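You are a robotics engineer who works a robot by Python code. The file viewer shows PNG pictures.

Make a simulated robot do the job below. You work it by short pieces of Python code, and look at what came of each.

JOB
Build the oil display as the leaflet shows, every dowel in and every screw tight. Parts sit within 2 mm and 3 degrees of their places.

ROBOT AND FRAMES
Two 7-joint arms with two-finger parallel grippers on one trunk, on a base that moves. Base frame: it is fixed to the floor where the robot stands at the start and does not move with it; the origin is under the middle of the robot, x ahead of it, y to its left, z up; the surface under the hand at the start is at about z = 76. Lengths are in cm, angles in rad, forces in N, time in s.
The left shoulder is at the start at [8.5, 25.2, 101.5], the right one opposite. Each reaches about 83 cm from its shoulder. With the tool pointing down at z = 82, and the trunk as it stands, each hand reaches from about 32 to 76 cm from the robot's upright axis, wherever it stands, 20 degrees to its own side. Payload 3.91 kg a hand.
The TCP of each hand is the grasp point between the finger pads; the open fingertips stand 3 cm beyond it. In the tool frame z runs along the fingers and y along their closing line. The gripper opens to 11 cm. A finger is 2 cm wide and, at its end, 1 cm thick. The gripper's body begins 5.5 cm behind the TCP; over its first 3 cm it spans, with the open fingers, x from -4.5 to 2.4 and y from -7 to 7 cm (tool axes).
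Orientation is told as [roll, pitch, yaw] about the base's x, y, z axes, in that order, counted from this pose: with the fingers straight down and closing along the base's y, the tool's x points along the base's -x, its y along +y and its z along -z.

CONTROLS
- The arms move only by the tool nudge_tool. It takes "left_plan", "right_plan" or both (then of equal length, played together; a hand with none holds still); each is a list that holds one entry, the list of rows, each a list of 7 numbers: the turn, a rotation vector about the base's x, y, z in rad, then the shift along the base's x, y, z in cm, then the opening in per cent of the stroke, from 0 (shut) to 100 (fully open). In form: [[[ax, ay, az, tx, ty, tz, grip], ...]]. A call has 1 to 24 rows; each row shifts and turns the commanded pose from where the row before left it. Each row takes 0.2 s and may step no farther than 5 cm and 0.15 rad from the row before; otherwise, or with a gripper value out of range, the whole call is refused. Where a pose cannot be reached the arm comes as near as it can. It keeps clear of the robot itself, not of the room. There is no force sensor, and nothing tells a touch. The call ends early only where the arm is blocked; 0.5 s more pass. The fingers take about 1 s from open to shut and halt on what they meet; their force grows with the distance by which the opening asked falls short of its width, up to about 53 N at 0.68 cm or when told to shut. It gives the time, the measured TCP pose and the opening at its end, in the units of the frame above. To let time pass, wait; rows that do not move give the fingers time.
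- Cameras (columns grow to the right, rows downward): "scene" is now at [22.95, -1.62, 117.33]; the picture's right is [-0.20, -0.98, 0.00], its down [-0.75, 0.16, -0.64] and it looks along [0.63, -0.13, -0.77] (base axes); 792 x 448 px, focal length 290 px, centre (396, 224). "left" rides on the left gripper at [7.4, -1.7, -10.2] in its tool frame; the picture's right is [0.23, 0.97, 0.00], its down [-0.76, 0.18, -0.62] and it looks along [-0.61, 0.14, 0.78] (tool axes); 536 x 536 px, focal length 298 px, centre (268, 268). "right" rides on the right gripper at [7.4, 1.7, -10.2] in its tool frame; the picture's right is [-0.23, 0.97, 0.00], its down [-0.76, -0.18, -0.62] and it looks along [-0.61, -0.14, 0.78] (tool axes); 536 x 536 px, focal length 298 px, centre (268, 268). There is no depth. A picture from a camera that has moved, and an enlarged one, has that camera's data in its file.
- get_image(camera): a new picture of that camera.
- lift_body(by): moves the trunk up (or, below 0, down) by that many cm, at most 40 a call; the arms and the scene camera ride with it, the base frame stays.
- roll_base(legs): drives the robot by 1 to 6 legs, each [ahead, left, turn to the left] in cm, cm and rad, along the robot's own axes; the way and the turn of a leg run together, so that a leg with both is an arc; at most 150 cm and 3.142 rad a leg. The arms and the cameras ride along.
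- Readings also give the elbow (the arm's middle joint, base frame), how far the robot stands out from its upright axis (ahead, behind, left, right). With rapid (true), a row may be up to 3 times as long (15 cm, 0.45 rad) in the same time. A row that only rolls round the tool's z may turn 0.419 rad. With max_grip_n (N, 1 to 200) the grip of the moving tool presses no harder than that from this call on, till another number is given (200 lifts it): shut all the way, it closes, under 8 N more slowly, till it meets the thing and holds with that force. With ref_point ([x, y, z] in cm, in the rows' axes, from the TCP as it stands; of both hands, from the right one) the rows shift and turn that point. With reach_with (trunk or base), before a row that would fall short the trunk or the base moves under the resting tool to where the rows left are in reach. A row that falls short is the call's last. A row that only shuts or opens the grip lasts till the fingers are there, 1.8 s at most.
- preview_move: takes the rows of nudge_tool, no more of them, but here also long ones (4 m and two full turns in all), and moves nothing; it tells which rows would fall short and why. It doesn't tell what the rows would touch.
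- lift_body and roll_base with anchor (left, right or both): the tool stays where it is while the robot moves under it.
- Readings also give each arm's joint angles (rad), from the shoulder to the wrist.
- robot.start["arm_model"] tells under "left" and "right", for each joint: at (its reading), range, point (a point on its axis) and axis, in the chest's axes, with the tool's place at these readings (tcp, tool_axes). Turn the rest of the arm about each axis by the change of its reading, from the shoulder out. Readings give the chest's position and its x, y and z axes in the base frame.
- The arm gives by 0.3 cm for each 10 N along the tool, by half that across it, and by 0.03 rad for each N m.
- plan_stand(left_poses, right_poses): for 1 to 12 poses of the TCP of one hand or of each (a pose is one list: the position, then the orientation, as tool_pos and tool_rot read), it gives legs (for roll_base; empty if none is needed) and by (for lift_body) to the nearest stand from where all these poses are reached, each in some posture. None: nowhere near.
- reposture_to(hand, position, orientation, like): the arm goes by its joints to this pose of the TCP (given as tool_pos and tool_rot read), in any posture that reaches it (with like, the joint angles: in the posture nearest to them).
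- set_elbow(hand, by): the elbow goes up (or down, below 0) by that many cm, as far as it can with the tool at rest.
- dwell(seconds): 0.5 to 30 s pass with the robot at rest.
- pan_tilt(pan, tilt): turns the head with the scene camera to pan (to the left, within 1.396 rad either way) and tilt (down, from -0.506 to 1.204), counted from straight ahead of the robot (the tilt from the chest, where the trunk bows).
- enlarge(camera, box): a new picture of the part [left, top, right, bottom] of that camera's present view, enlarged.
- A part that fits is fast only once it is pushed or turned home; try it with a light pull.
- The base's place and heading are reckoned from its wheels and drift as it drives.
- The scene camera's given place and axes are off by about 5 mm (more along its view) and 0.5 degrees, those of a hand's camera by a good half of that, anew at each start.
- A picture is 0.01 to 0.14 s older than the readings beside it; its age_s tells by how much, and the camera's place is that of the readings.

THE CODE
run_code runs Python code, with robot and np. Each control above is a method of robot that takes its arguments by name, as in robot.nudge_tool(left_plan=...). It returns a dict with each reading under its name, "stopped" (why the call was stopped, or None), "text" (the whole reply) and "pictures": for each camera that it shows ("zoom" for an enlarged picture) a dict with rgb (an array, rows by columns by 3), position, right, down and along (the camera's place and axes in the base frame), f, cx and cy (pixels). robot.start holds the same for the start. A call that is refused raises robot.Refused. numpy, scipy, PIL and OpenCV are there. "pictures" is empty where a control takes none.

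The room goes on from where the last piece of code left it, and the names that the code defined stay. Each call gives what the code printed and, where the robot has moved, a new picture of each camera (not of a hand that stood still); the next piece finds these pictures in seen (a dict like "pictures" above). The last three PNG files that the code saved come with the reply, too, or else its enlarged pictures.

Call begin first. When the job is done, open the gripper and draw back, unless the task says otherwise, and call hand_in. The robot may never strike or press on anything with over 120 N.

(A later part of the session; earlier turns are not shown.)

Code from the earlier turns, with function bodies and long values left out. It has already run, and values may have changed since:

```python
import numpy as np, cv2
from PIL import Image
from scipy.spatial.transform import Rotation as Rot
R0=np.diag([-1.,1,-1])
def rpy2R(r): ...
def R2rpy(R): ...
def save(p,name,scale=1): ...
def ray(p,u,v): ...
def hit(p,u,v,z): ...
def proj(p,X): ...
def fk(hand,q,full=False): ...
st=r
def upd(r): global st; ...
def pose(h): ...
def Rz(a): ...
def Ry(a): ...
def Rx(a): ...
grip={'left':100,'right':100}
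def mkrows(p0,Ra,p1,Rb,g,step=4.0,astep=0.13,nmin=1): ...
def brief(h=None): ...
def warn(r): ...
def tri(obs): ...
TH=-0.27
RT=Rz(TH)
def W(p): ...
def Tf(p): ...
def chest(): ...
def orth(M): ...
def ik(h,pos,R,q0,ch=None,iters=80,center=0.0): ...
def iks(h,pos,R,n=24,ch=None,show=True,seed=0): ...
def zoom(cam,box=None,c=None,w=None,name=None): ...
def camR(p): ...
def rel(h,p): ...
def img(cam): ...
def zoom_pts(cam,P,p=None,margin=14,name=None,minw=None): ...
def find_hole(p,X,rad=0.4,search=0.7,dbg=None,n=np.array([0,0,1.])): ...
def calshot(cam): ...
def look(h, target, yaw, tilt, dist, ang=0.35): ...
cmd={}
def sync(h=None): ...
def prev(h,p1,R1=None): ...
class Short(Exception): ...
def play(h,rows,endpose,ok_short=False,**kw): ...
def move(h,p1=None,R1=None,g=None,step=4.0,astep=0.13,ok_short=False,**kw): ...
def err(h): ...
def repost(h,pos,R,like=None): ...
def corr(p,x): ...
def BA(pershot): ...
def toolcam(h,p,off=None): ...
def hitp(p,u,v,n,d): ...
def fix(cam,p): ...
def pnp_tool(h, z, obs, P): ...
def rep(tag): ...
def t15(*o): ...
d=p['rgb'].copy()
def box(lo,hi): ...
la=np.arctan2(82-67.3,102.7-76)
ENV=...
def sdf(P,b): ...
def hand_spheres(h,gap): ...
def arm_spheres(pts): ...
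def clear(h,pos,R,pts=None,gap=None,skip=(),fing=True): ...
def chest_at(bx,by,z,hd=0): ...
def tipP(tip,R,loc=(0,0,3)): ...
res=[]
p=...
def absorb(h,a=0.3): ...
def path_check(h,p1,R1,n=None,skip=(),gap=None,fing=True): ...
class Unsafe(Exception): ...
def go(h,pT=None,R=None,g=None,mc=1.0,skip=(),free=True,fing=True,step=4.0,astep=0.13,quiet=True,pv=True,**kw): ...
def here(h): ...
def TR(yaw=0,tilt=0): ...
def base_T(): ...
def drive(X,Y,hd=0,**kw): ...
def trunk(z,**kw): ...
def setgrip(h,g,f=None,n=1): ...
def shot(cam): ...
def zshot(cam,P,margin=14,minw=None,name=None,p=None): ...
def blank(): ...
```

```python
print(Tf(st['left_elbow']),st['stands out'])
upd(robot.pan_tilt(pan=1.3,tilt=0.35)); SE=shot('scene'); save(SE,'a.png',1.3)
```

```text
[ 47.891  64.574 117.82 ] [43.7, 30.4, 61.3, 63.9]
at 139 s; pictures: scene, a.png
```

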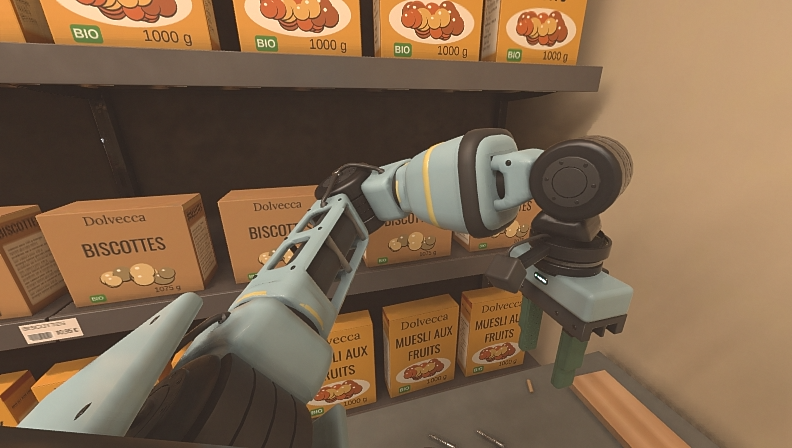

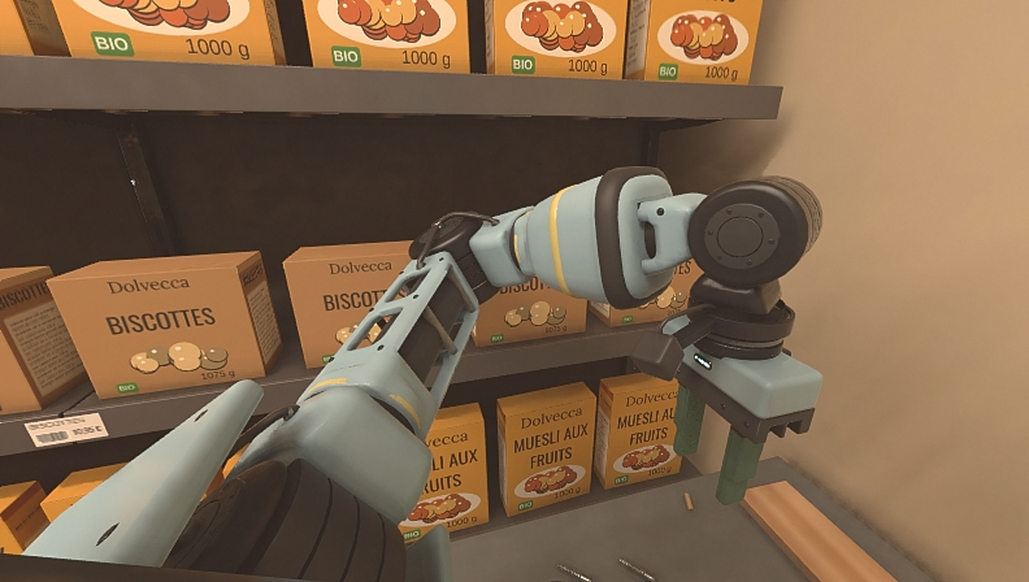

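```python
def arm_now(h):
    cp,C=chest(); C=orth(C); p,R,pts,ax=fk(h,st[h+'_joint angles'],True); return pose(h)[0],pose(h)[1],cp+pts@C.T
def status():
    for h in('left','right'):
        p,R,pts=arm_now(h); print(h,Tf(p).round(2),'rpy',R2rpy(RT.T@R).round(2),'gap',st[h+'_finger_gap'],'q',st[h+'_joint angles'],'elb',Tf(pts[3]).round(0),clear(h,p,R,pts,gap=st[h+'_finger_gap'])[:2])
def drive(X,Y,hd=0,mc=2.0,skip=(),**kw):
    b=base_T(); d=Rz(-b[2])@np.array([X-b[0],Y-b[1],0])
    if 'anchor' not in kw:
      for h in('left','right'):
        p,R,pts=arm_now(h); o=W([b[0],b[1],0]); c0=clear(h,p,R,pts,gap=st[h+'_finger_gap'],skip=skip)[0][0]
        for t in np.linspace(0.1,1,10):
            M=Rz((hd-b[2])*t); s=o+W([X-b[0],Y-b[1],0])*t
            c=clear(h,s+M@(p-o),M@R,s+(pts-o)@M.T,gap=st[h+'_finger_gap'],skip=skip)[0]
            if c[0]<min(mc,c0-0.05): raise Unsafe(str((h,t,c)))
    r=upd(robot.roll_base(legs=[[float(d[0]),float(d[1]),float(hd-b[2])]],**kw)); warn(r); sync(); print('base',base_T().round(3))
drive(27,4); upd(robot.pan_tilt(pan=0.4,tilt=0.7))
go('left',[76,48,100],TR(),quiet=False); trunk(105); status()
```

```text
base [26.675  4.093  0.002]
((3.0, 'rack', 'elbow', np.float64(0.57)), np.float64(0.0), np.float64(0.31), array([ 2.51,  1.2 , -1.82,  1.69,  1.73, -1.69,  0.47]))
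chest 105.39
left [76.05 48.06 94.68] rpy [-0. -0. -0.] gap 4.45 q [1.838, 1.159, -0.866, 1.719, 1.501, -1.995, 0.497] elb [ 50.  59. 101.] [(3.6, 'rack', 'elbow'), (12.6, 'red', 'body')]
right [ 59.7  -28.22  96.54] rpy [ 0. -0.  0.] gap 4.44 q [1.768, 1.286, -0.675, 2.428, 1.908, -1.986, 1.168] elb [ 46. -52. 102.] [(9.4, 'strut', 'finger'), (13.8, 'leaf', 'finger')]
at 145 s; pictures: scene, right, left
```

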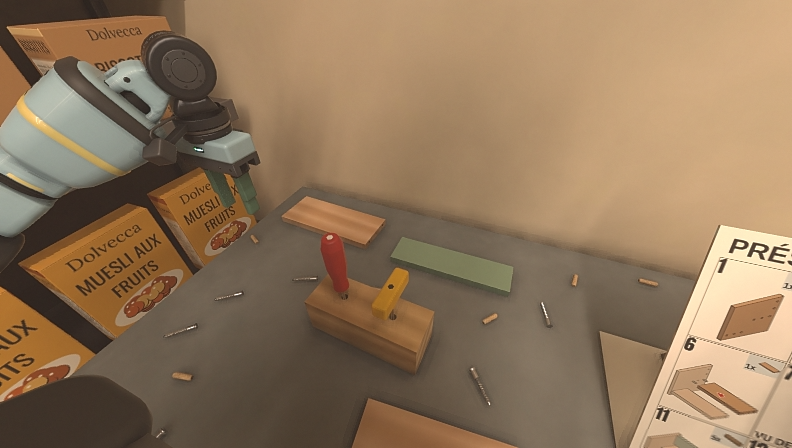

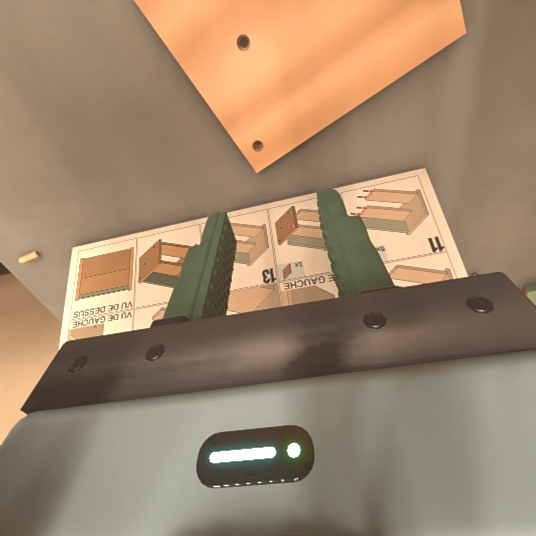

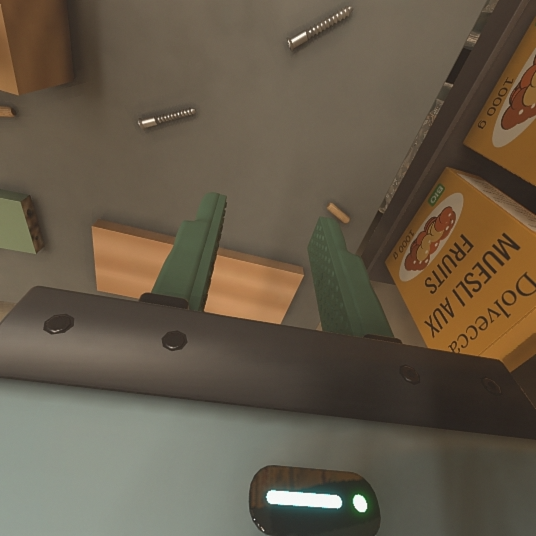

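```python
def ortho(p,cT,z,half=3.0,res=0.02,half2=None):
    # top view in table frame: up = +X', left = +Y'
    n=int(2*half/res); m=int(2*(half2 or half)/res)
    X=cT[0]+half-(np.arange(n)+.5)*res; Y=cT[1]+(half2 or half)-(np.arange(m)+.5)*res
    G=np.stack([*np.meshgrid(X,Y,indexing='ij'),np.full((n,m),z)],-1)
    uv=(proj(p,G@RT.T)-0.5).astype(np.float32)
    return cv2.remap(p['rgb'],uv[...,0],uv[...,1],cv2.INTER_LINEAR),G
def find_cyl(cam,cT,kind='dowel',z=None,half=None,p=None):
    z=z or (76.4 if kind=='dowel' else 76.38); half=half or (3.0 if kind=='dowel' else 4.0)
    c=np.array([cT[0],cT[1],z]); zz=zshot(cam,[W(c+[a*half,b*half,0]) for a in(-1,1) for b in(-1,1)],margin=1,p=p)
    im,G=ortho(zz,c,z,half); f=cv2.GaussianBlur(im.astype(np.float32),(0,0),1.5)
    if kind=='dowel':
        rr=(f[...,0]-f[...,2])/(f[...,0]+f[...,2]+10); bg=np.median(rr); m=(rr>bg+0.10)&(f[...,0]>f[...,1]*1.2)
    else:
        g=f.mean(-1); hp=np.abs(g-cv2.GaussianBlur(g,(0,0),4))/np.median(g)
        m=(cv2.GaussianBlur(hp,(0,0),3)>0.05)&(f[...,0]>f[...,1]*0.98)&(f[...,0]<f[...,2]*1.9)
    m=cv2.morphologyEx(m.astype(np.uint8),cv2.MORPH_CLOSE,np.ones((7,7),np.uint8))
    n,lab,stt,cen=cv2.connectedComponentsWithStats(m); best=None
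    for i in range(1,n):
        a=stt[i,4]*0.02**2
        if not(1.2<a<(4.2 if kind=='dowel' else 7)): continue
        d=np.linalg.norm(cen[i]-im.shape[0]/2)
        if best is None or d<best[0]: best=(d,i)
    if best is None: return None,im
    P=G[lab==best[1]][:,:2]; mu=P.mean(0); w,v=np.linalg.eigh(np.cov((P-mu).T)); ax=v[:,1]; nr=np.array([-ax[1],ax[0]])
    s=(P-mu)@ax; t=(P-mu)@nr
    # centre line from the middle slices
    S=np.linspace(s.min()+.6,s.max()-.6,10); T=[(t[abs(s-k)<.08].min()+t[abs(s-k)<.08].max())/2 for k in S]; wd=np.median([np.ptp(t[abs(s-k)<.08]) for k in S])
    k1,k0=np.polyfit(S,T,1); cl=abs(t-(k0+k1*s))<0.1; sm=(s[cl].min()+s[cl].max())/2
    c2=mu+ax*sm+nr*(k0+k1*sm); ax=ax+nr*k1; ax/=np.linalg.norm(ax); Ln=np.ptp(s[cl])
    d=im.copy(); px=lambda q:(int((c[1]+half-q[1])/0.02),int((c[0]+half-q[0])/0.02))
    cv2.line(d,px(c2-ax*Ln/2),px(c2+ax*Ln/2),(0,255,0),1); cv2.circle(d,px(c2+ax*Ln/2),4,(255,0,0),1)
    return dict(c=np.r_[c2,z],ang=float(np.arctan2(ax[1],ax[0])),L=round(Ln,2),w=round(wd,2)),d
Lp=shot('left'); c=Tf(hit(Lp,338,213,76.4)); r1,d1=find_cyl('left',c); print(c,r1)
c2=Tf(hit(Lp,167,118,76.4)); r2,d2=find_cyl('left',c2,'screw'); print(c2,r2)
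c3=Tf(hit(Lp,320,28,76.4)); r3,d3=find_cyl('left',c3,'screw'); print(c3,r3)
def mosaic(ims,name='a.png',H=None):
    H=H or max(i.shape[0] for i in ims)
    save(np.hstack([cv2.resize(i,(int(i.shape[1]*H/i.shape[0]),H),interpolation=cv2.INTER_AREA if i.shape[0]>H else cv2.INTER_LINEAR) for i in ims]),name)
mosaic([d1,d2,d3]); zoom('left',c=(167,118),w=80,name='b.png')
```

```text
[81.802 57.023 76.4  ] {'c': array([81.851, 57.104, 76.4  ]), 'ang': 1.1197740491882966, 'L': np.float64(3.29), 'w': np.float64(0.82)}
[76.588 39.    76.4  ] {'c': array([76.598, 38.99 , 76.38 ]), 'ang': 2.0244437470761367, 'L': np.float64(5.53), 'w': np.float64(0.66)}
[67.667 49.936 76.4  ] {'c': array([65.676, 52.476, 76.38 ]), 'ang': 1.9378182869041147, 'L': np.float64(3.19), 'w': np.float64(1.45)}
at 145 s; pictures: a.png, b.png
```

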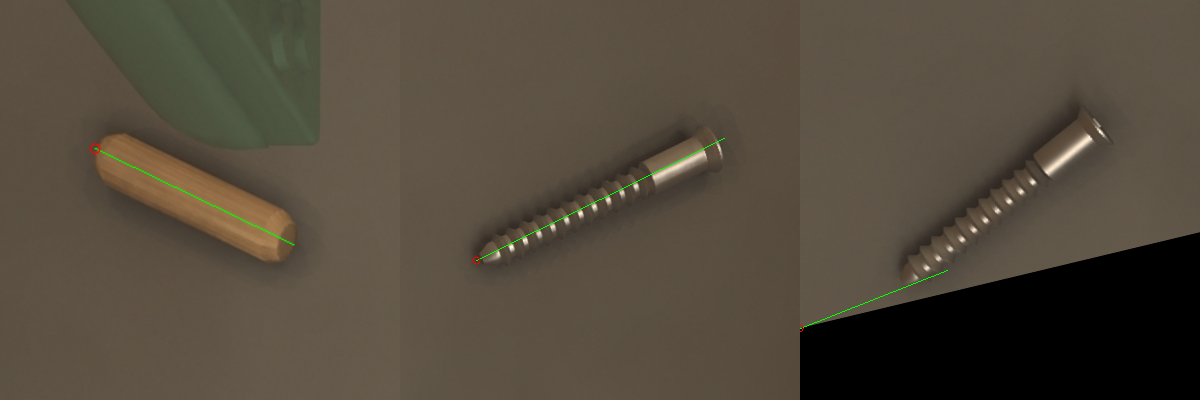

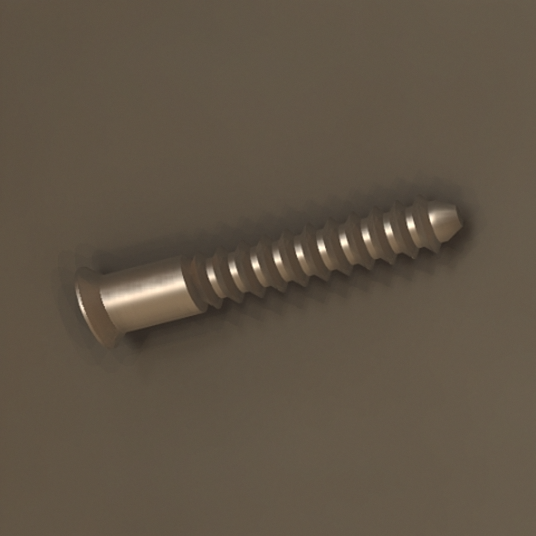

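```python
import inspect
_o=ortho
def ortho(p,cT,z,half=3.0,res=0.02,half2=None):
    n=int(2*half/res); m=int(2*(half2 or half)/res)
    X=cT[0]+half-(np.arange(n)+.5)*res; Y=cT[1]+(half2 or half)-(np.arange(m)+.5)*res
    G=np.stack([*np.meshgrid(X,Y,indexing='ij'),np.full((n,m),z)],-1)
    uv=(proj(p,G@RT.T)-0.5).astype(np.float32)
    return cv2.remap(p['rgb'],uv[...,0],uv[...,1],cv2.INTER_LINEAR,borderMode=cv2.BORDER_REPLICATE),G
def near_yaw(a,ref): return ref+(a-ref+np.pi/2)%np.pi-np.pi/2
def yaw_now(h): return R2rpy(RT.T@cmd[h][1])[2]
go('left',[81.85,57.1,90],TR(1.12),g=30,quiet=False)
go('left',[81.85,57.1,84],quiet=False)
r1,d1=find_cyl('left',r1['c']); print(r1); mosaic([d1]); status(); print(err('left'))
```

```text
((3.6, 'rack', 'elbow', np.float64(0.12)), np.float64(0.0), np.float64(0.12), array([ 1.82,  1.07, -0.89,  1.28,  1.3 , -1.89,  1.23]))
((4.6, 'rack', 'elbow', np.float64(1.0)), np.float64(0.0), np.float64(0.3), array([ 1.79,  1.1 , -1.05,  1.28,  1.36, -1.71,  1.24]))
{'c': array([81.745, 57.237, 76.4  ]), 'ang': 1.123121848442863, 'L': np.float64(3.2), 'w': np.float64(0.81)}
left [81.77 57.18 83.93] rpy [ 0.01 -0.    1.12] gap 3.31 q [1.772, 1.105, -1.033, 1.288, 1.351, -1.71, 1.237] elb [51. 58. 99.] [(4.6, 'rack', 'elbow'), (13.4, 'table', 'body')]
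right [ 59.72 -28.19  96.5 ] rpy [ 0. -0.  0.] gap 4.44 q [1.756, 1.285, -0.67, 2.429, 1.902, -1.984, 1.166] elb [ 46. -53. 102.] [(9.4, 'strut', 'finger'), (13.8, 'leaf', 'finger')]
(array([-0.06,  0.06, -0.05]), array([ 0.004,  0.003, -0.   ]))
at 148 s; pictures: scene, left, a.png
```

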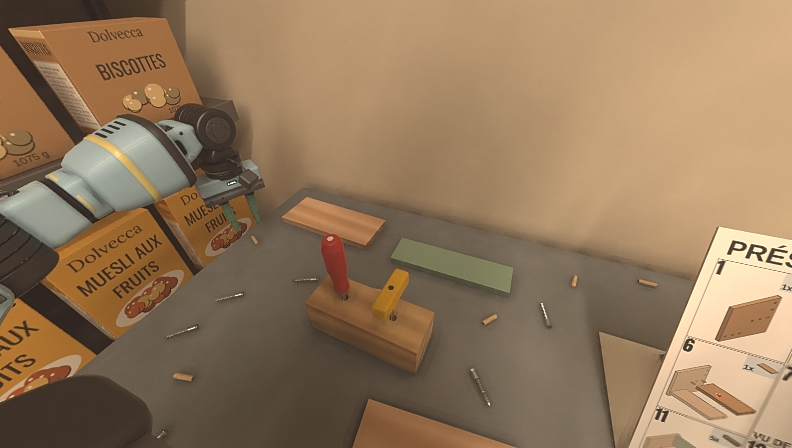

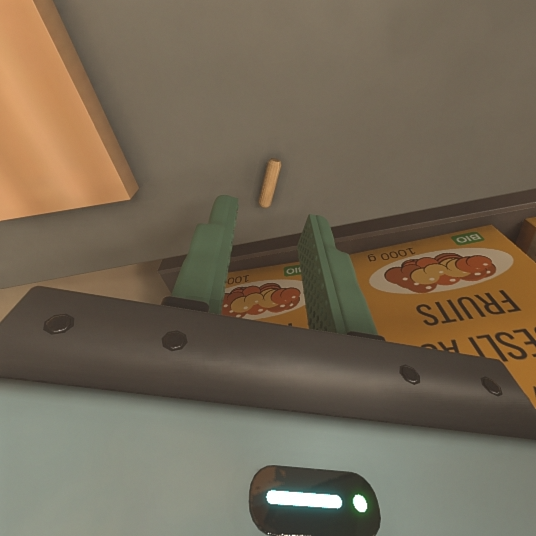

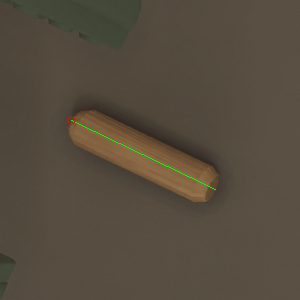

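```python
go('left',[81.78,57.2,80],g=22,step=2); print(err('left'))
go('left',[81.78,57.2,79.1],step=0.5); print(err('left'))
print(setgrip('left',0,f=20), err('left'))
go('left',[81.78,57.2,83],step=2); print(st['left_finger_gap'])
z=zshot('left',cmd['left'][0]+[0,0,-2.7],minw=110,name='a.png')
```

```text
(array([-0.1 ,  0.03, -0.03]), array([ 0.003,  0.002, -0.   ]))
(array([ 0.13,  0.01, -0.03]), array([ 0.002,  0.002, -0.   ]))
0.65 (array([ 0.11,  0.03, -0.03]), array([ 0.002,  0.002, -0.   ]))
0.65
at 152 s; pictures: scene, left, a.png
```

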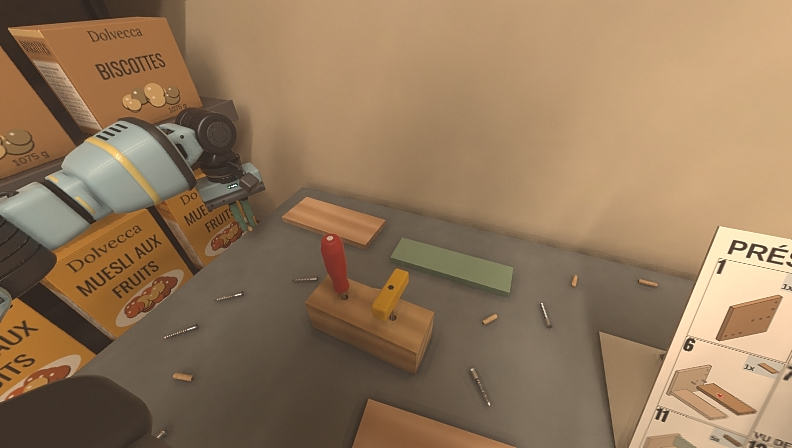

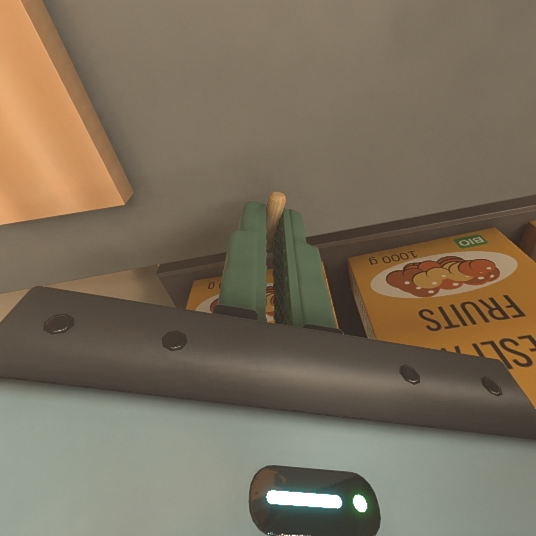

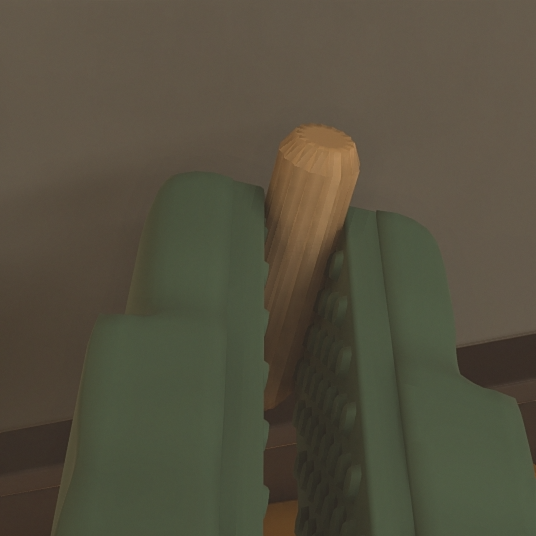

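```python
go('left',[81.78,57.2,86])
print(path_check('left',W([64,46,86]),TR(1.57)))
print(path_check('left',W([57,38,86]),TR(1.57)))
print(prev('left',W([57,38,86]),TR(1.57)))
```

```text
((0.1, 'rack', 'elbow', np.float64(1.0)), np.float64(0.0), np.float64(0.29), array([ 1.62,  1.56, -1.01,  2.23,  1.58, -1.6 ,  2.23]))
((0.1, 'rack', 'elbow', np.float64(0.91)), np.float64(1.71), np.float64(0.0), array([ 1.63,  1.56, -1.01,  2.51,  1.6 , -1.6 ,  2.58]))
left hand would fall short: row 1 (row 1: joint 4 at its end (1 is at the shoulder); short by 1.9 cm and 0.035 rad; the last pose is in reach with the trunk moved by 10.0 cm; with reach_with the robot looks for a place from which the rows are in reach)
at 153 s; pictures: scene, left
```

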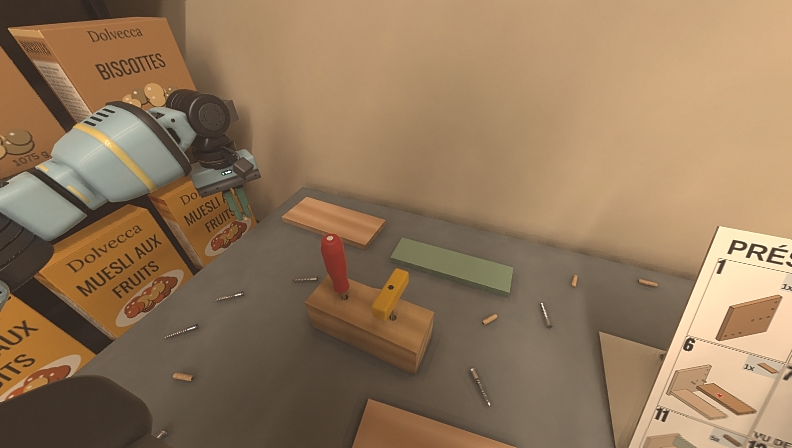

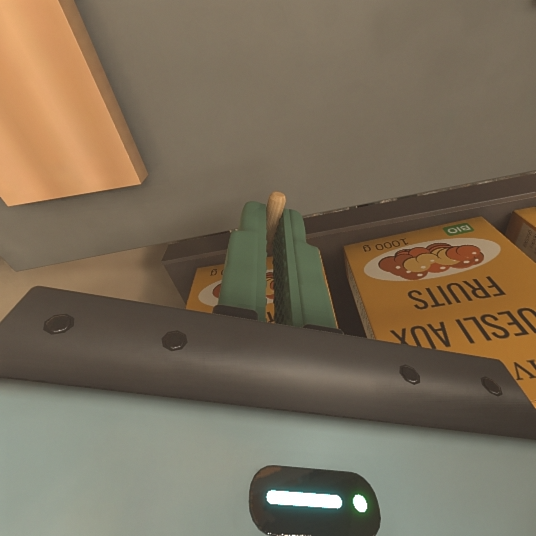

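```python
def place_cyl(h,X,Y,yaw,z=79.15,up=86,g=20):
    go(h,[X,Y,max(here(h)[2],up)],TR(yaw)); go(h,[X,Y,80.2]); go(h,[X,Y,z],step=0.5)
    setgrip(h,9); setgrip(h,g); go(h,[X,Y,up])
drive(13,0)
place_cyl('left',57,38,1.57); status()
r1,d1=find_cyl('left',[57,38]); print(r1); mosaic([d1])
```

```text
base [12.798 -0.204  0.006]
left [56.98 38.05 86.04] rpy [0.   0.   1.57] gap 2.25 q [1.637, 1.267, -0.956, 2.056, 1.496, -1.744, 2.302] elb [ 32.  56. 100.] [(6.3, 'rack', 'elbow'), (9.0, 'red', 'body')]
right [ 45.6  -32.23  96.43] rpy [ 0. -0. -0.] gap 4.44 q [1.749, 1.29, -0.672, 2.433, 1.899, -1.979, 1.162] elb [ 32. -57. 102.] [(15.8, 'B', 'finger'), (19.1, 'table', 'elbow')]
{'c': array([57.09, 38.01, 76.4 ]), 'ang': 1.570760935739568, 'L': np.float64(3.16), 'w': np.float64(0.8)}
at 160 s; pictures: scene, right, left, a.png
```

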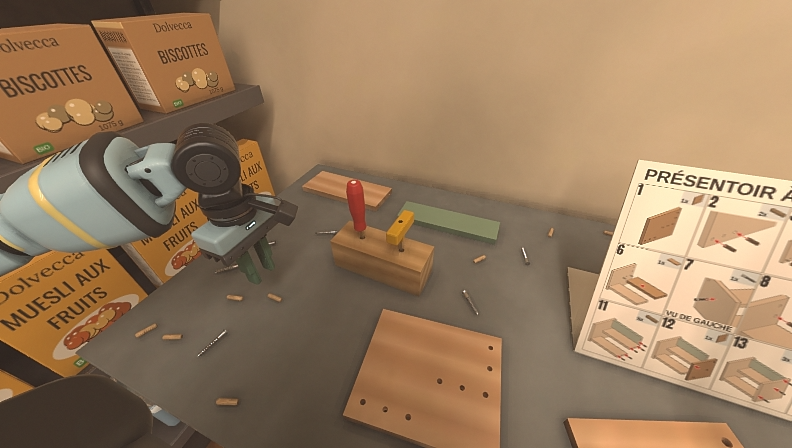

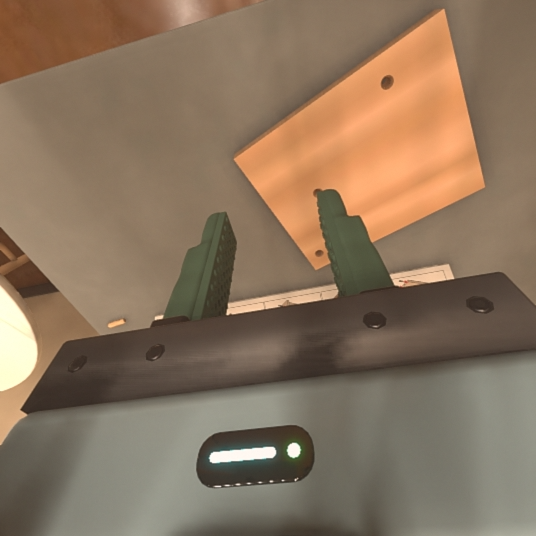

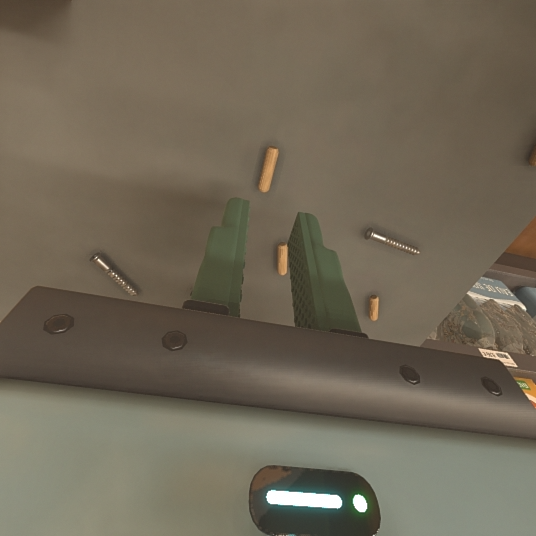

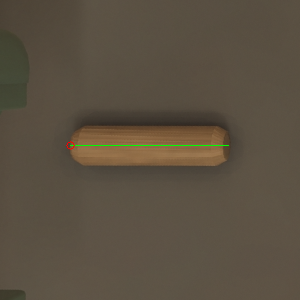

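```python
def hover_cyl(h,X,Y,yaw,kind='dowel',zs=None,g=28,off=0.0,mc=1.0):
    zs=zs or here(h)[2]
    go(h,[X,Y,zs],TR(yaw),g=g,mc=mc); go(h,[X,Y,84.5],mc=mc)
    r,d=find_cyl(h,[X,Y],kind)
    if r is None: mosaic([d]); raise Unsafe('not found')
    r['yaw']=near_yaw(r['ang'],yaw); print({k:np.round(v,2) for k,v in r.items()})
    return r,d
def grab_cyl(h,r,off=0.0,f=20,up=86,z=79.1,mc=1.0,g=22):
    # off: TCP shifted by off along -tool x, so that the part sticks out on the camera's side
    y=r['yaw']; c=r['c'][:2]+off*np.array([np.cos(y),np.sin(y)])
    go(h,[*c,80.2],TR(y),g=g,step=2,mc=mc); go(h,[*c,z],step=0.6,mc=mc)
    g1=setgrip(h,0,f=f); go(h,[*c,up],step=2,mc=mc); print('gap',g1,st[h+'_finger_gap'])
    if not 0.35<st[h+'_finger_gap']<1.05: raise Unsafe('no hold')
go('left',[60,42,90])
r,d=hover_cyl('left',76.6,39,2.02,'screw',zs=90); mosaic([d]); status()
```

```text
{'c': array([76.33, 39.26, 76.38]), 'ang': np.float64(2.0), 'L': np.float64(4.89), 'w': np.float64(0.39), 'yaw': np.float64(2.0)}
left [76.51 39.04 84.54] rpy [-0.    0.    2.02] gap 3.01 q [1.911, 0.745, -1.129, 1.124, 1.286, -1.735, 2.34] elb [47. 46. 99.] [(4.3, 'red', 'body'), (5.0, 'block', 'finger')]
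right [ 45.58 -32.24  96.44] rpy [ 0. -0. -0.] gap 4.44 q [1.756, 1.286, -0.668, 2.431, 1.906, -1.984, 1.166] elb [ 32. -57. 102.] [(15.8, 'B', 'finger'), (19.1, 'table', 'elbow')]
at 163 s; pictures: scene, left, a.png
```

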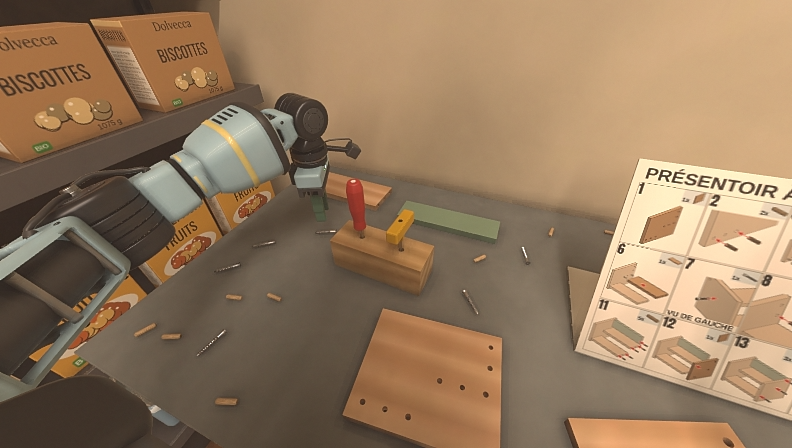

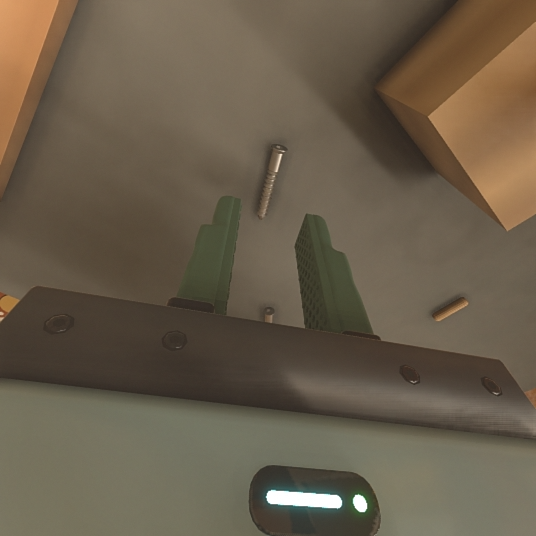

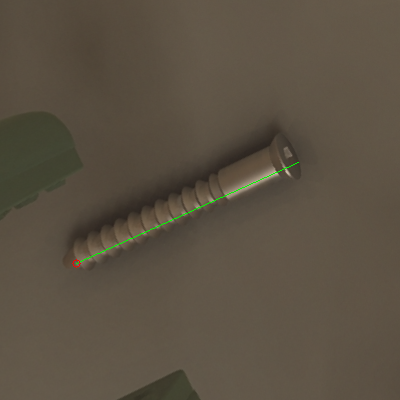

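```python
from scipy.ndimage import map_coordinates
from scipy.optimize import minimize
def find_screw(cam,cT,ang0=None,p=None,z=76.4,half=4.2):
    c=np.array([cT[0],cT[1],z]); zz=zshot(cam,[W(c+[a*half*.85,b*half*.85,0]) for a in(-1,1) for b in(-1,1)],margin=1,p=p)
    im,G=ortho(zz,c,z,half); f=im.astype(np.float32); g=np.log(cv2.GaussianBlur(f.mean(-1),(0,0),1.0)+5)
    gm=np.minimum(np.hypot(cv2.Sobel(g,cv2.CV_32F,1,0),cv2.Sobel(g,cv2.CV_32F,0,1)),0.35)
    green=cv2.dilate((cv2.GaussianBlur(f[...,1]-f[...,0],(0,0),2)>-3).astype(np.uint8),np.ones((9,9),np.uint8))>0; gm[green]=0
    # s runs from head (-2.5) to tip (+2.5)
    ins=[(s,t) for s in np.arange(-1.0,2.1,.06) for t in np.linspace(-.31,.31,9)]
    edge=[(s,t) for s in np.arange(-2.2,-1.1,.04) for t in(-.35,.35)]+[(-2.45,t) for t in np.linspace(-.45,.45,20)]+[(s,k*(.5-(s+2.45)*.75)) for s in(-2.42,-2.37,-2.32,-2.27) for k in(-1,1)]
    out=[(s,t) for s in np.arange(-2.0,2.5,.1) for t in(-.52,.52)]+[(s,t) for s in(-2.95,2.7) for t in(-.2,0,.2)]*3
    M=np.array(ins+edge+out); w=np.r_[np.full(len(ins),1/len(ins)),np.full(len(edge),.5/len(edge)),np.full(len(out),-.6/len(out))]
    def sc(x,gi):
        a=x[2]; X=x[0]+M[:,0]*np.cos(a)-M[:,1]*np.sin(a); Y=x[1]+M[:,0]*np.sin(a)+M[:,1]*np.cos(a)
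        return -w@map_coordinates(gi,[(c[0]+half-X)/.02-.5,(c[1]+half-Y)/.02-.5],order=1)
    g2=cv2.GaussianBlur(gm,(0,0),7); g1=cv2.GaussianBlur(gm,(0,0),1.8)
    cand=sorted([(sc(x,g2),x) for x in[(c[0]+i,c[1]+j,a) for i in np.arange(-1.2,1.3,.3) for j in np.arange(-1.2,1.3,.3) for a in(np.arange(0,6.28,.15) if ang0 is None else ang0+np.arange(-.3,.31,.1))]])[:6]
    best=None
    for _,x in cand:
        for gi,d in((g2,.2),(g1,.08)):
            s=minimize(sc,x,args=(gi,),method='Nelder-Mead',options=dict(initial_simplex=np.array(x)+np.r_[np.zeros((1,3)),np.diag([d,d,d/3])],xatol=.003,fatol=1e-5)); x=s.x
        if best is None or s.fun<best.fun: best=s
    x=best.x; d=im.copy(); a=x[2]; ax=np.array([np.cos(a),np.sin(a)]); nr=np.array([-ax[1],ax[0]])
    px=lambda q:(int((c[1]+half-q[1])/0.02),int((c[0]+half-q[0])/0.02))
    cv2.line(d,px(x[:2]-ax*2.5),px(x[:2]+ax*2.5),(0,255,0),1); cv2.line(d,px(x[:2]-ax*2.5-nr*.5),px(x[:2]-ax*2.5+nr*.5),(255,0,0),1)
    return dict(c=np.r_[x[:2],z],ang=float(a),score=-best.fun),d
_fc=find_cyl
def find_any(h,c,kind,yaw=None): return _fc(h,c) if kind=='dowel' else find_screw(h,c)
def hover_cyl(h,X,Y,yaw,kind='dowel',zs=None,g=28,mc=1.0,zh=84.5):
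    zs=zs or here(h)[2]
    go(h,[X,Y,zs],TR(yaw),g=g,mc=mc); go(h,[X,Y,zh],mc=mc)
    r,d=find_any(h,[X,Y],kind)
    if r is None: mosaic([d]); raise Unsafe('not found')
    r['yaw']=near_yaw(r['ang'],yaw); print({k:np.round(v,2) for k,v in r.items()})
    return r,d
r,d=find_screw('left',[76.5,39]); r['yaw']=near_yaw(r['ang'],2.0); print(r); 
assert abs(r['yaw']-2.0)<.1 and np.linalg.norm(r['c'][:2]-[76.5,39])<.5
grab_cyl('left',r,off=-0.3,up=87); z=zshot('left',cmd['left'][0]+[0,0,-2.7],minw=110)
mosaic([d,z['rgb']])
```

```text
{'c': array([76.45 , 39.629, 76.4  ]), 'ang': 2.021758795590499, 'score': np.float64(0.3509311494177551), 'yaw': 2.021758795590499}
Traceback (most recent call last):
  File "code45", line 38, in <module>
    assert abs(r['yaw']-2.0)<.1 and np.linalg.norm(r['c'][:2]-[76.5,39])<.5
           ^^^^^^^^^^^^^^^^^^^^^^^^^^^^^^^^^^^^^^^^^^^^^^^^^^^^^^^^^^^^^^^^
AssertionError
at 163 s; pictures: 345_zoom.png
```

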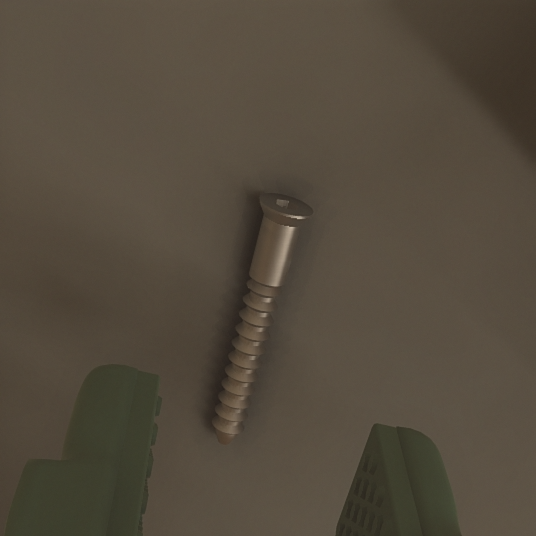

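```python
grab_cyl('left',r,off=-0.3,up=87); z=zshot('left',cmd['left'][0]+[0,0,-2.7],minw=110)
mosaic([d,z['rgb']])
```

```text
gap 0.52 0.6
at 168 s; pictures: scene, left, a.png
```

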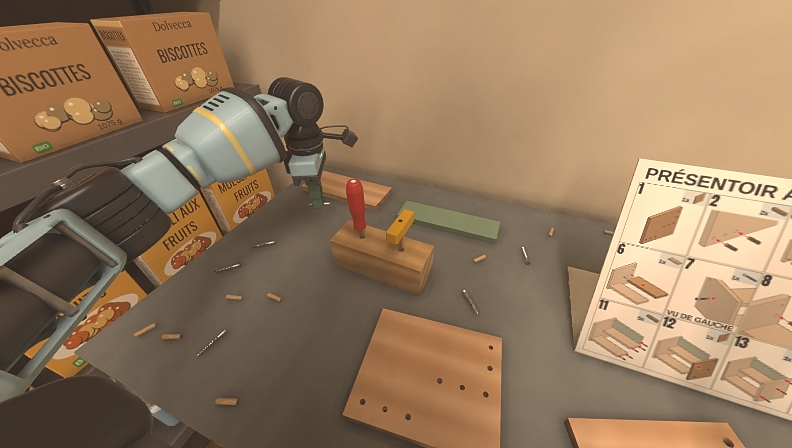

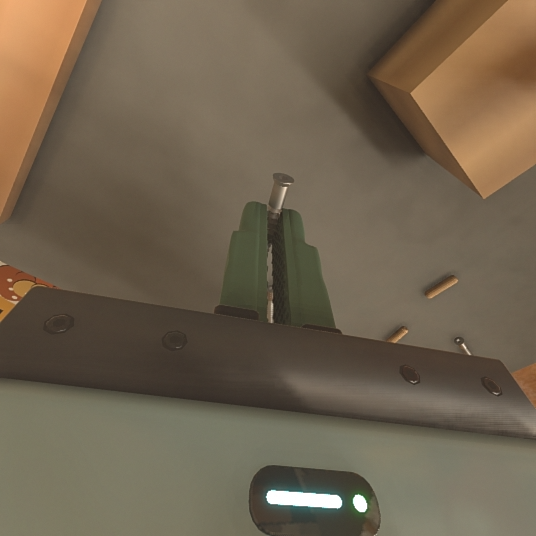

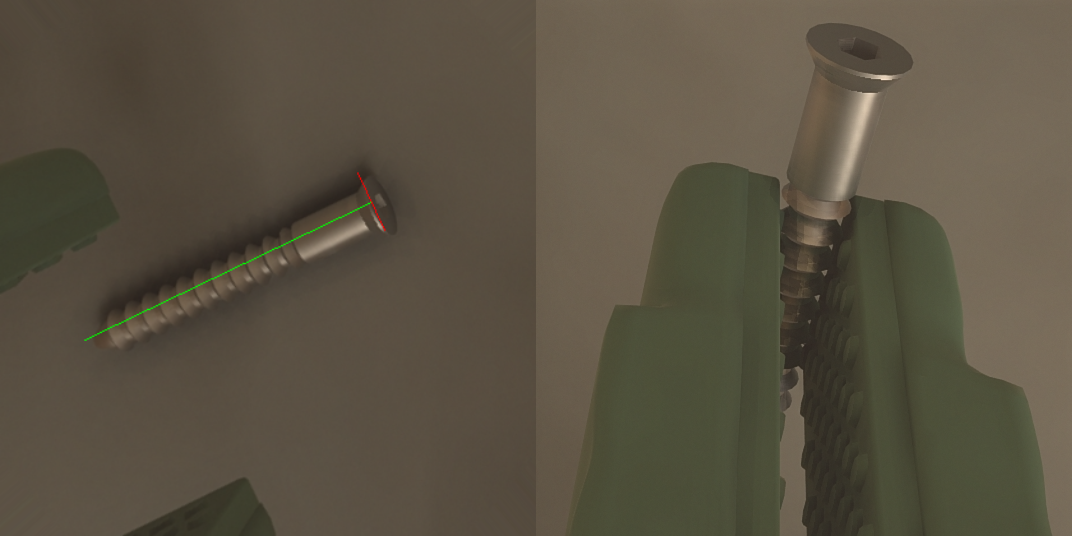

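```python
go('left',[68,44,87],TR(1.8))
place_cyl('left',62.5,39.5,1.57,up=87)
r,d=find_screw('left',[62.5,39.8]); print(r)
go('left',[62,42,104],TR(0.5),g=60)
drive(26,2)
go('left',[84,33,104],TR(0.0),quiet=False); status()
Lp=shot('left'); Sp=shot('scene')
```

```text
{'c': array([62.775, 39.778, 76.4  ]), 'ang': 1.5641644715857335, 'score': np.float64(0.3611026372084501)}
base [25.884  2.152 -0.001]
((7.7, 'rack', 'elbow', np.float64(0.2)), np.float64(0.0), np.float64(0.05), array([ 2.39,  0.75, -1.37,  1.37,  1.67, -1.96,  0.65]))
left [ 83.8   33.05 104.05] rpy [ 0.  0. -0.] gap 6.58 q [2.498, 0.766, -1.557, 1.377, 1.772, -1.869, 0.641] elb [ 59.  48. 113.] [(10.1, 'red', 'finger'), (14.4, 'rack', 'elbow')]
right [ 58.8  -30.23  96.53] rpy [-0. -0. -0.] gap 4.44 q [1.735, 1.286, -0.658, 2.433, 1.895, -1.984, 1.164] elb [ 45. -55. 102.] [(10.3, 'strut', 'finger'), (14.6, 'leaf', 'finger')]
at 179 s; pictures: scene, right, left, 367_zoom.png
```

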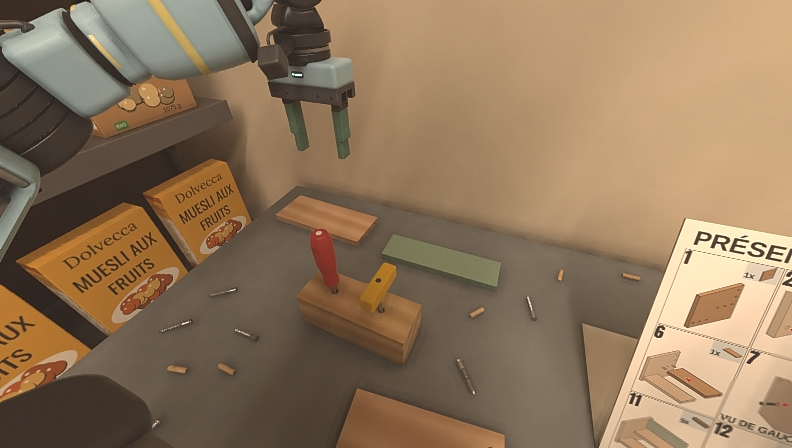

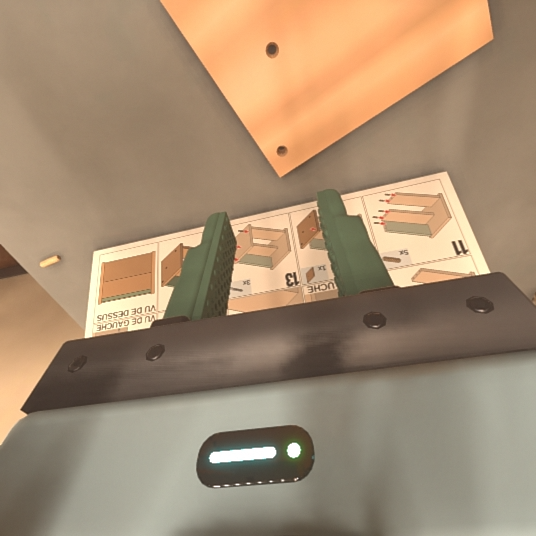

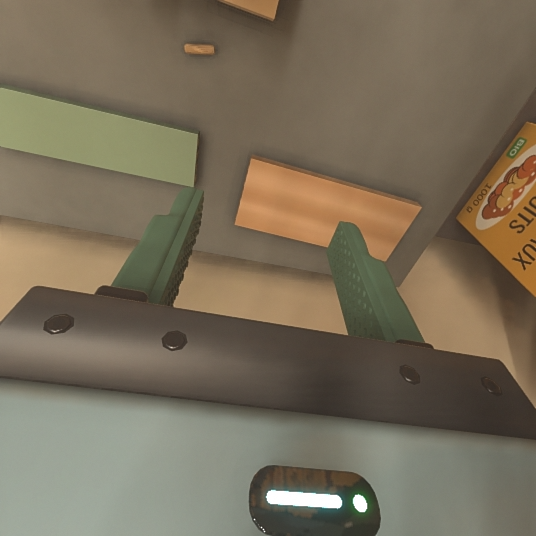

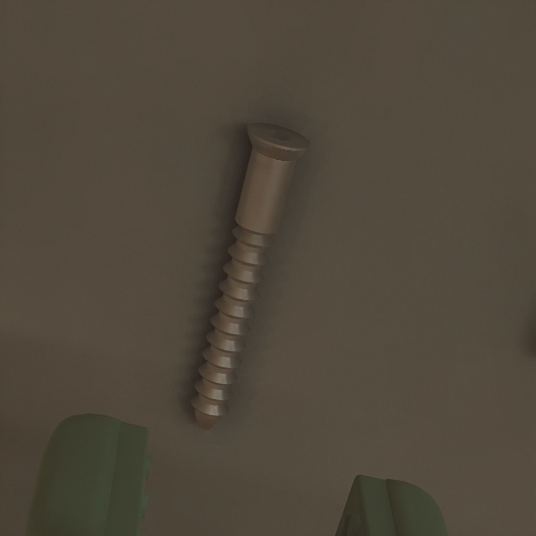

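```python
r,d=find_cyl('left',[79.8,24]); print(r); D3=r
print('shelf1',[Tf(hit(Lp,u,v,77.6)).round(2)[:2].tolist() for u,v in[(251,158),(421,208),(235,223)]])
print('rail',[Tf(hit(Lp,u,v,77.6)).round(2)[:2].tolist() for u,v in[(197,134),(194,186),(0,88),(0,146)]])
print('blockcorner',Tf(hit(Lp,274,19,82.5)))
z1=zshot('scene',[W([68,12,76]),W([76,32,96]),W([68,32,76]),W([76,12,96])],margin=5,name='b.png')
z2=zshot('scene',[cmd['left'][0]+[0,0,-4],cmd['left'][0]+[0,0,16]],margin=10,name='c.png')
dd=z2['rgb'].copy(); tp,tR=pose('left')
for x_ in(-4.5,2.4):
  for y_ in(-7,-6,6,7):
    for z_ in(-5.5,-8.5):
        u,v=proj(z2,tp+tR@[x_,y_,z_]); cv2.circle(dd,(int(u),int(v)),2,(255,255,0) if abs(y_)==7 else (255,0,0),-1)
u,v=proj(z2,tp+tR@[7.4,-1.7,-10.2]); cv2.circle(dd,(int(u),int(v)),3,(0,255,0),-1)
u,v=proj(z2,tp+tR@[8.3,-1.7,-11.6]); cv2.circle(dd,(int(u),int(v)),int(3*z2['f']/((tp+tR@[8.3,-1.7,-11.6]-z2['position'])@z2['along'])),(0,255,0),1)
save(dd,'c.png'); mosaic([d])
```

```text
{'c': array([79.421, 24.973, 76.4  ]), 'ang': 1.7638570770612834, 'L': np.float64(3.07), 'w': np.float64(0.8)}
shelf1 [[88.59, 32.22], [89.9, 56.02], [97.93, 31.8]]
rail [[87.33, 25.61], [93.76, 25.78], [87.48, 4.99], [93.98, 3.15]]
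blockcorner [75.524 31.719 82.5  ]
at 179 s; pictures: b.png, c.png, a.png
```

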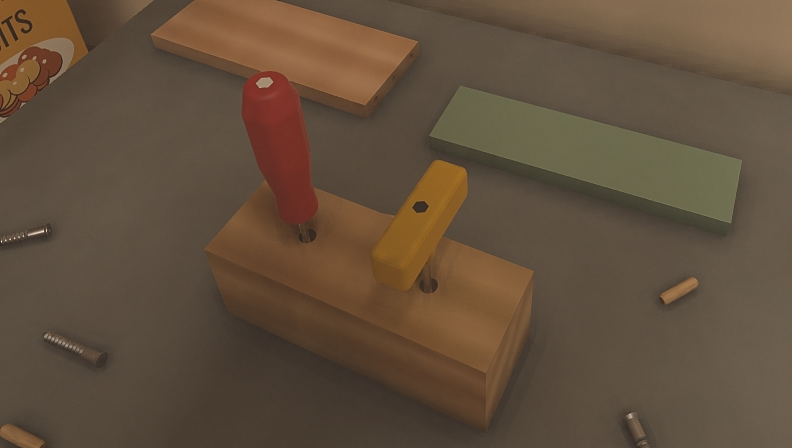

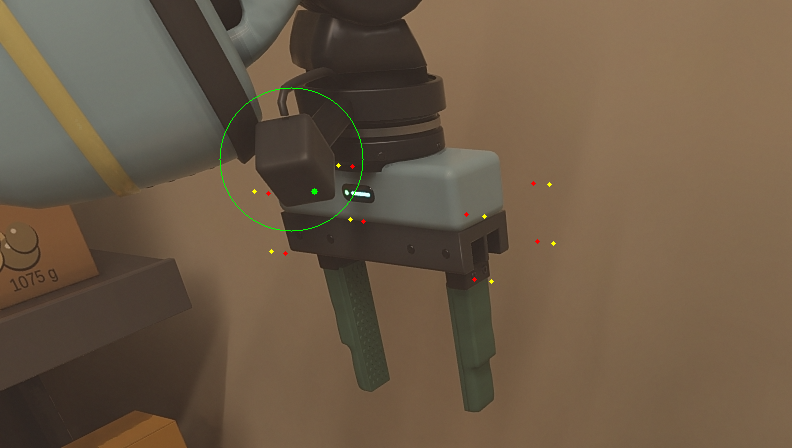

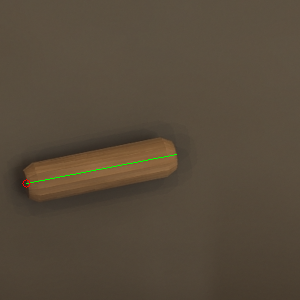

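```python
DR=np.array([-0.5,0.7,0])
def hand_spheres(h,gap):
    S=[];N=[]; cy=-1.7 if h=='left' else 1.7; w=max(5.7,gap/2+1.6)
    for s in(-1,1):
        for x in(-1,1):
            for z,t in((3,1),(1.5,1),(0,1.4),(-2.5,1.5),(-5.5,1.7)):
                for y in(gap/2,gap/2+t): S.append([x,s*y,z,0]);N.append('finger')
    for x in(-4.5,-2.2,0,2.4):
        for y in np.linspace(-w,w,7):
            for z in(-5.5,-7,-8.5,-10.5): S.append([x,y,z,0]);N.append('body')
    S+=[[0,0,-13,4.3],[0,0,-16,4.3],[0,0,-19,5.4],[8.3,cy,-11.5,2.6],[6,cy,-14,2.0]];N+=['wrist']*3+['cam']*2
    return np.array(S,float),N
DYN={}
def clear(h,pos,R,pts=None,gap=None,skip=(),fing=True):
    if gap is None: gap=grip[h]*0.11
    S,N=hand_spheres(h,gap); S[:,:3]=pos+S[:,:3]@R.T
    if pts is not None:
        S2,N2=arm_spheres(pts); S=np.r_[S,S2];N=N+N2
    N=np.array(N); P=Tf(S[:,:3]); out=[]
    for k,b in list(ENV.items())+list(DYN.items()):
        if k in skip: continue
        d=sdf(P-DR if k in ENV else P,b)-S[:,3]
        if not fing or k=='table' or ('f'+k) in skip: d=np.where(N=='finger',99,d)
        i=d.argmin(); out.append((round(float(d[i]),1),k,str(N[i])))
    return sorted(out)
Sp=shot('scene')
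zb=z1
print('blk',[Tf(hit(zb,u,v,82.3)).round(1)[:2].tolist() for u,v in[(205,250),(487,373),(534,270),(265,180),(307,235),(428,285)]], Tf(hit(zb,486,430,76)).round(1))
print('key',[Tf(hit(zb,u,v,89.9)).round(1)[:2].tolist() for u,v in[(420,207),(374,252),(406,264),(465,171),(437,161)]],'red',Tf(hit(zb,264,82,95)).round(1))
ENV['block']=box([68.5,12,76],[76.2,31.5,82.5])
for yaw in(1.76,-1.38):
  for lean in(0,0.15,0.3):
    R=RT@Rot.from_rotvec(lean*np.array([np.cos(1.76),np.sin(1.76),0])).as_matrix()@Rz(yaw)@R0; p=tipP(W([79.42,24.97,76.1]),R)
    print(yaw,lean,clear('left',p,R,gap=2.2)[:3])
R=RT@Rot.from_rotvec(0.15*np.array([np.cos(1.76),np.sin(1.76),0])).as_matrix()@Rz(-1.38)@R0; p=tipP(W([79.42,24.97,76.1]),R)
for z_ in(105,114):
  for q,m,pts in iks('left',p,R,n=10,ch=chest_at(26,2,z_),show=False): print(z_,q.round(2),round(m,2),Tf(pts[3]).round(0),clear('left',p,R,pts,gap=2.2)[:3])
```

```text
blk [[68.9, 32.5], [68.0, 13.1], [75.2, 12.9], [75.2, 32.3], [72.3, 27.2], [71.8, 18.4]] [67.8 13.1 76. ]
key [[71.5, 18.4], [68.1, 19.3], [68.0, 17.5], [74.8, 17.1], [74.9, 18.9]] red [72.4 27.8 95. ]
1.76 0 [(-1.0, 'red', 'body'), (1.0, 'block', 'finger'), (1.1, 'key', 'body')]
1.76 0.15 [(0.3, 'red', 'body'), (1.4, 'key', 'body'), (1.5, 'block', 'finger')]
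1.76 0.3 [(1.6, 'block', 'finger'), (1.7, 'red', 'body'), (1.9, 'key', 'body')]
-1.38 0 [(-0.9, 'key', 'body'), (-0.5, 'red', 'body'), (1.0, 'block', 'finger')]
-1.38 0.15 [(-0.0, 'key', 'body'), (0.7, 'red', 'body'), (1.5, 'block', 'finger')]
-1.38 0.3 [(1.4, 'key', 'body'), (1.6, 'block', 'finger'), (2.1, 'red', 'body')]
105 [ 2.12  0.73 -1.7   1.6   1.67 -1.49 -0.52] 0.52 [ 61.  47. 103.] [(-2.0, 'red', 'fore'), (-0.0, 'key', 'body'), (1.5, 'block', 'finger')]
105 [ 2.17  0.72 -1.77  1.6  -1.43  1.45  2.62] 0.38 [ 61.  47. 104.] [(-1.8, 'red', 'fore'), (-0.0, 'key', 'body'), (1.5, 'block', 'finger')]
105 [-0.81  2.46  1.13  1.6   1.84 -1.32 -0.55] 0.1 [ 62.  46. 107.] [(-1.0, 'red', 'fore'), (-0.0, 'key', 'body'), (1.5, 'block', 'finger')]
105 [-0.78  2.47  1.08  1.6  -1.27  1.29  2.58] 0.09 [ 62.  46. 108.] [(-0.8, 'red', 'fore'), (-0.0, 'key', 'body'), (1.5, 'block', 'finger')]
114 [ 1.79  0.65 -1.66  1.42  1.54 -1.4  -0.6 ] 0.61 [ 60.  45. 106.] [(-1.5, 'red', 'fore'), (-0.0, 'key', 'body'), (1.5, 'block', 'finger')]
114 [ 1.7   0.65 -1.51  1.42 -1.69  1.48  2.53] 0.47 [ 59.  45. 104.] [(-2.0, 'red', 'fore'), (-0.0, 'key', 'body'), (1.5, 'block', 'finger')]
at 179 s; pictures: none, as the robot has not moved
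```

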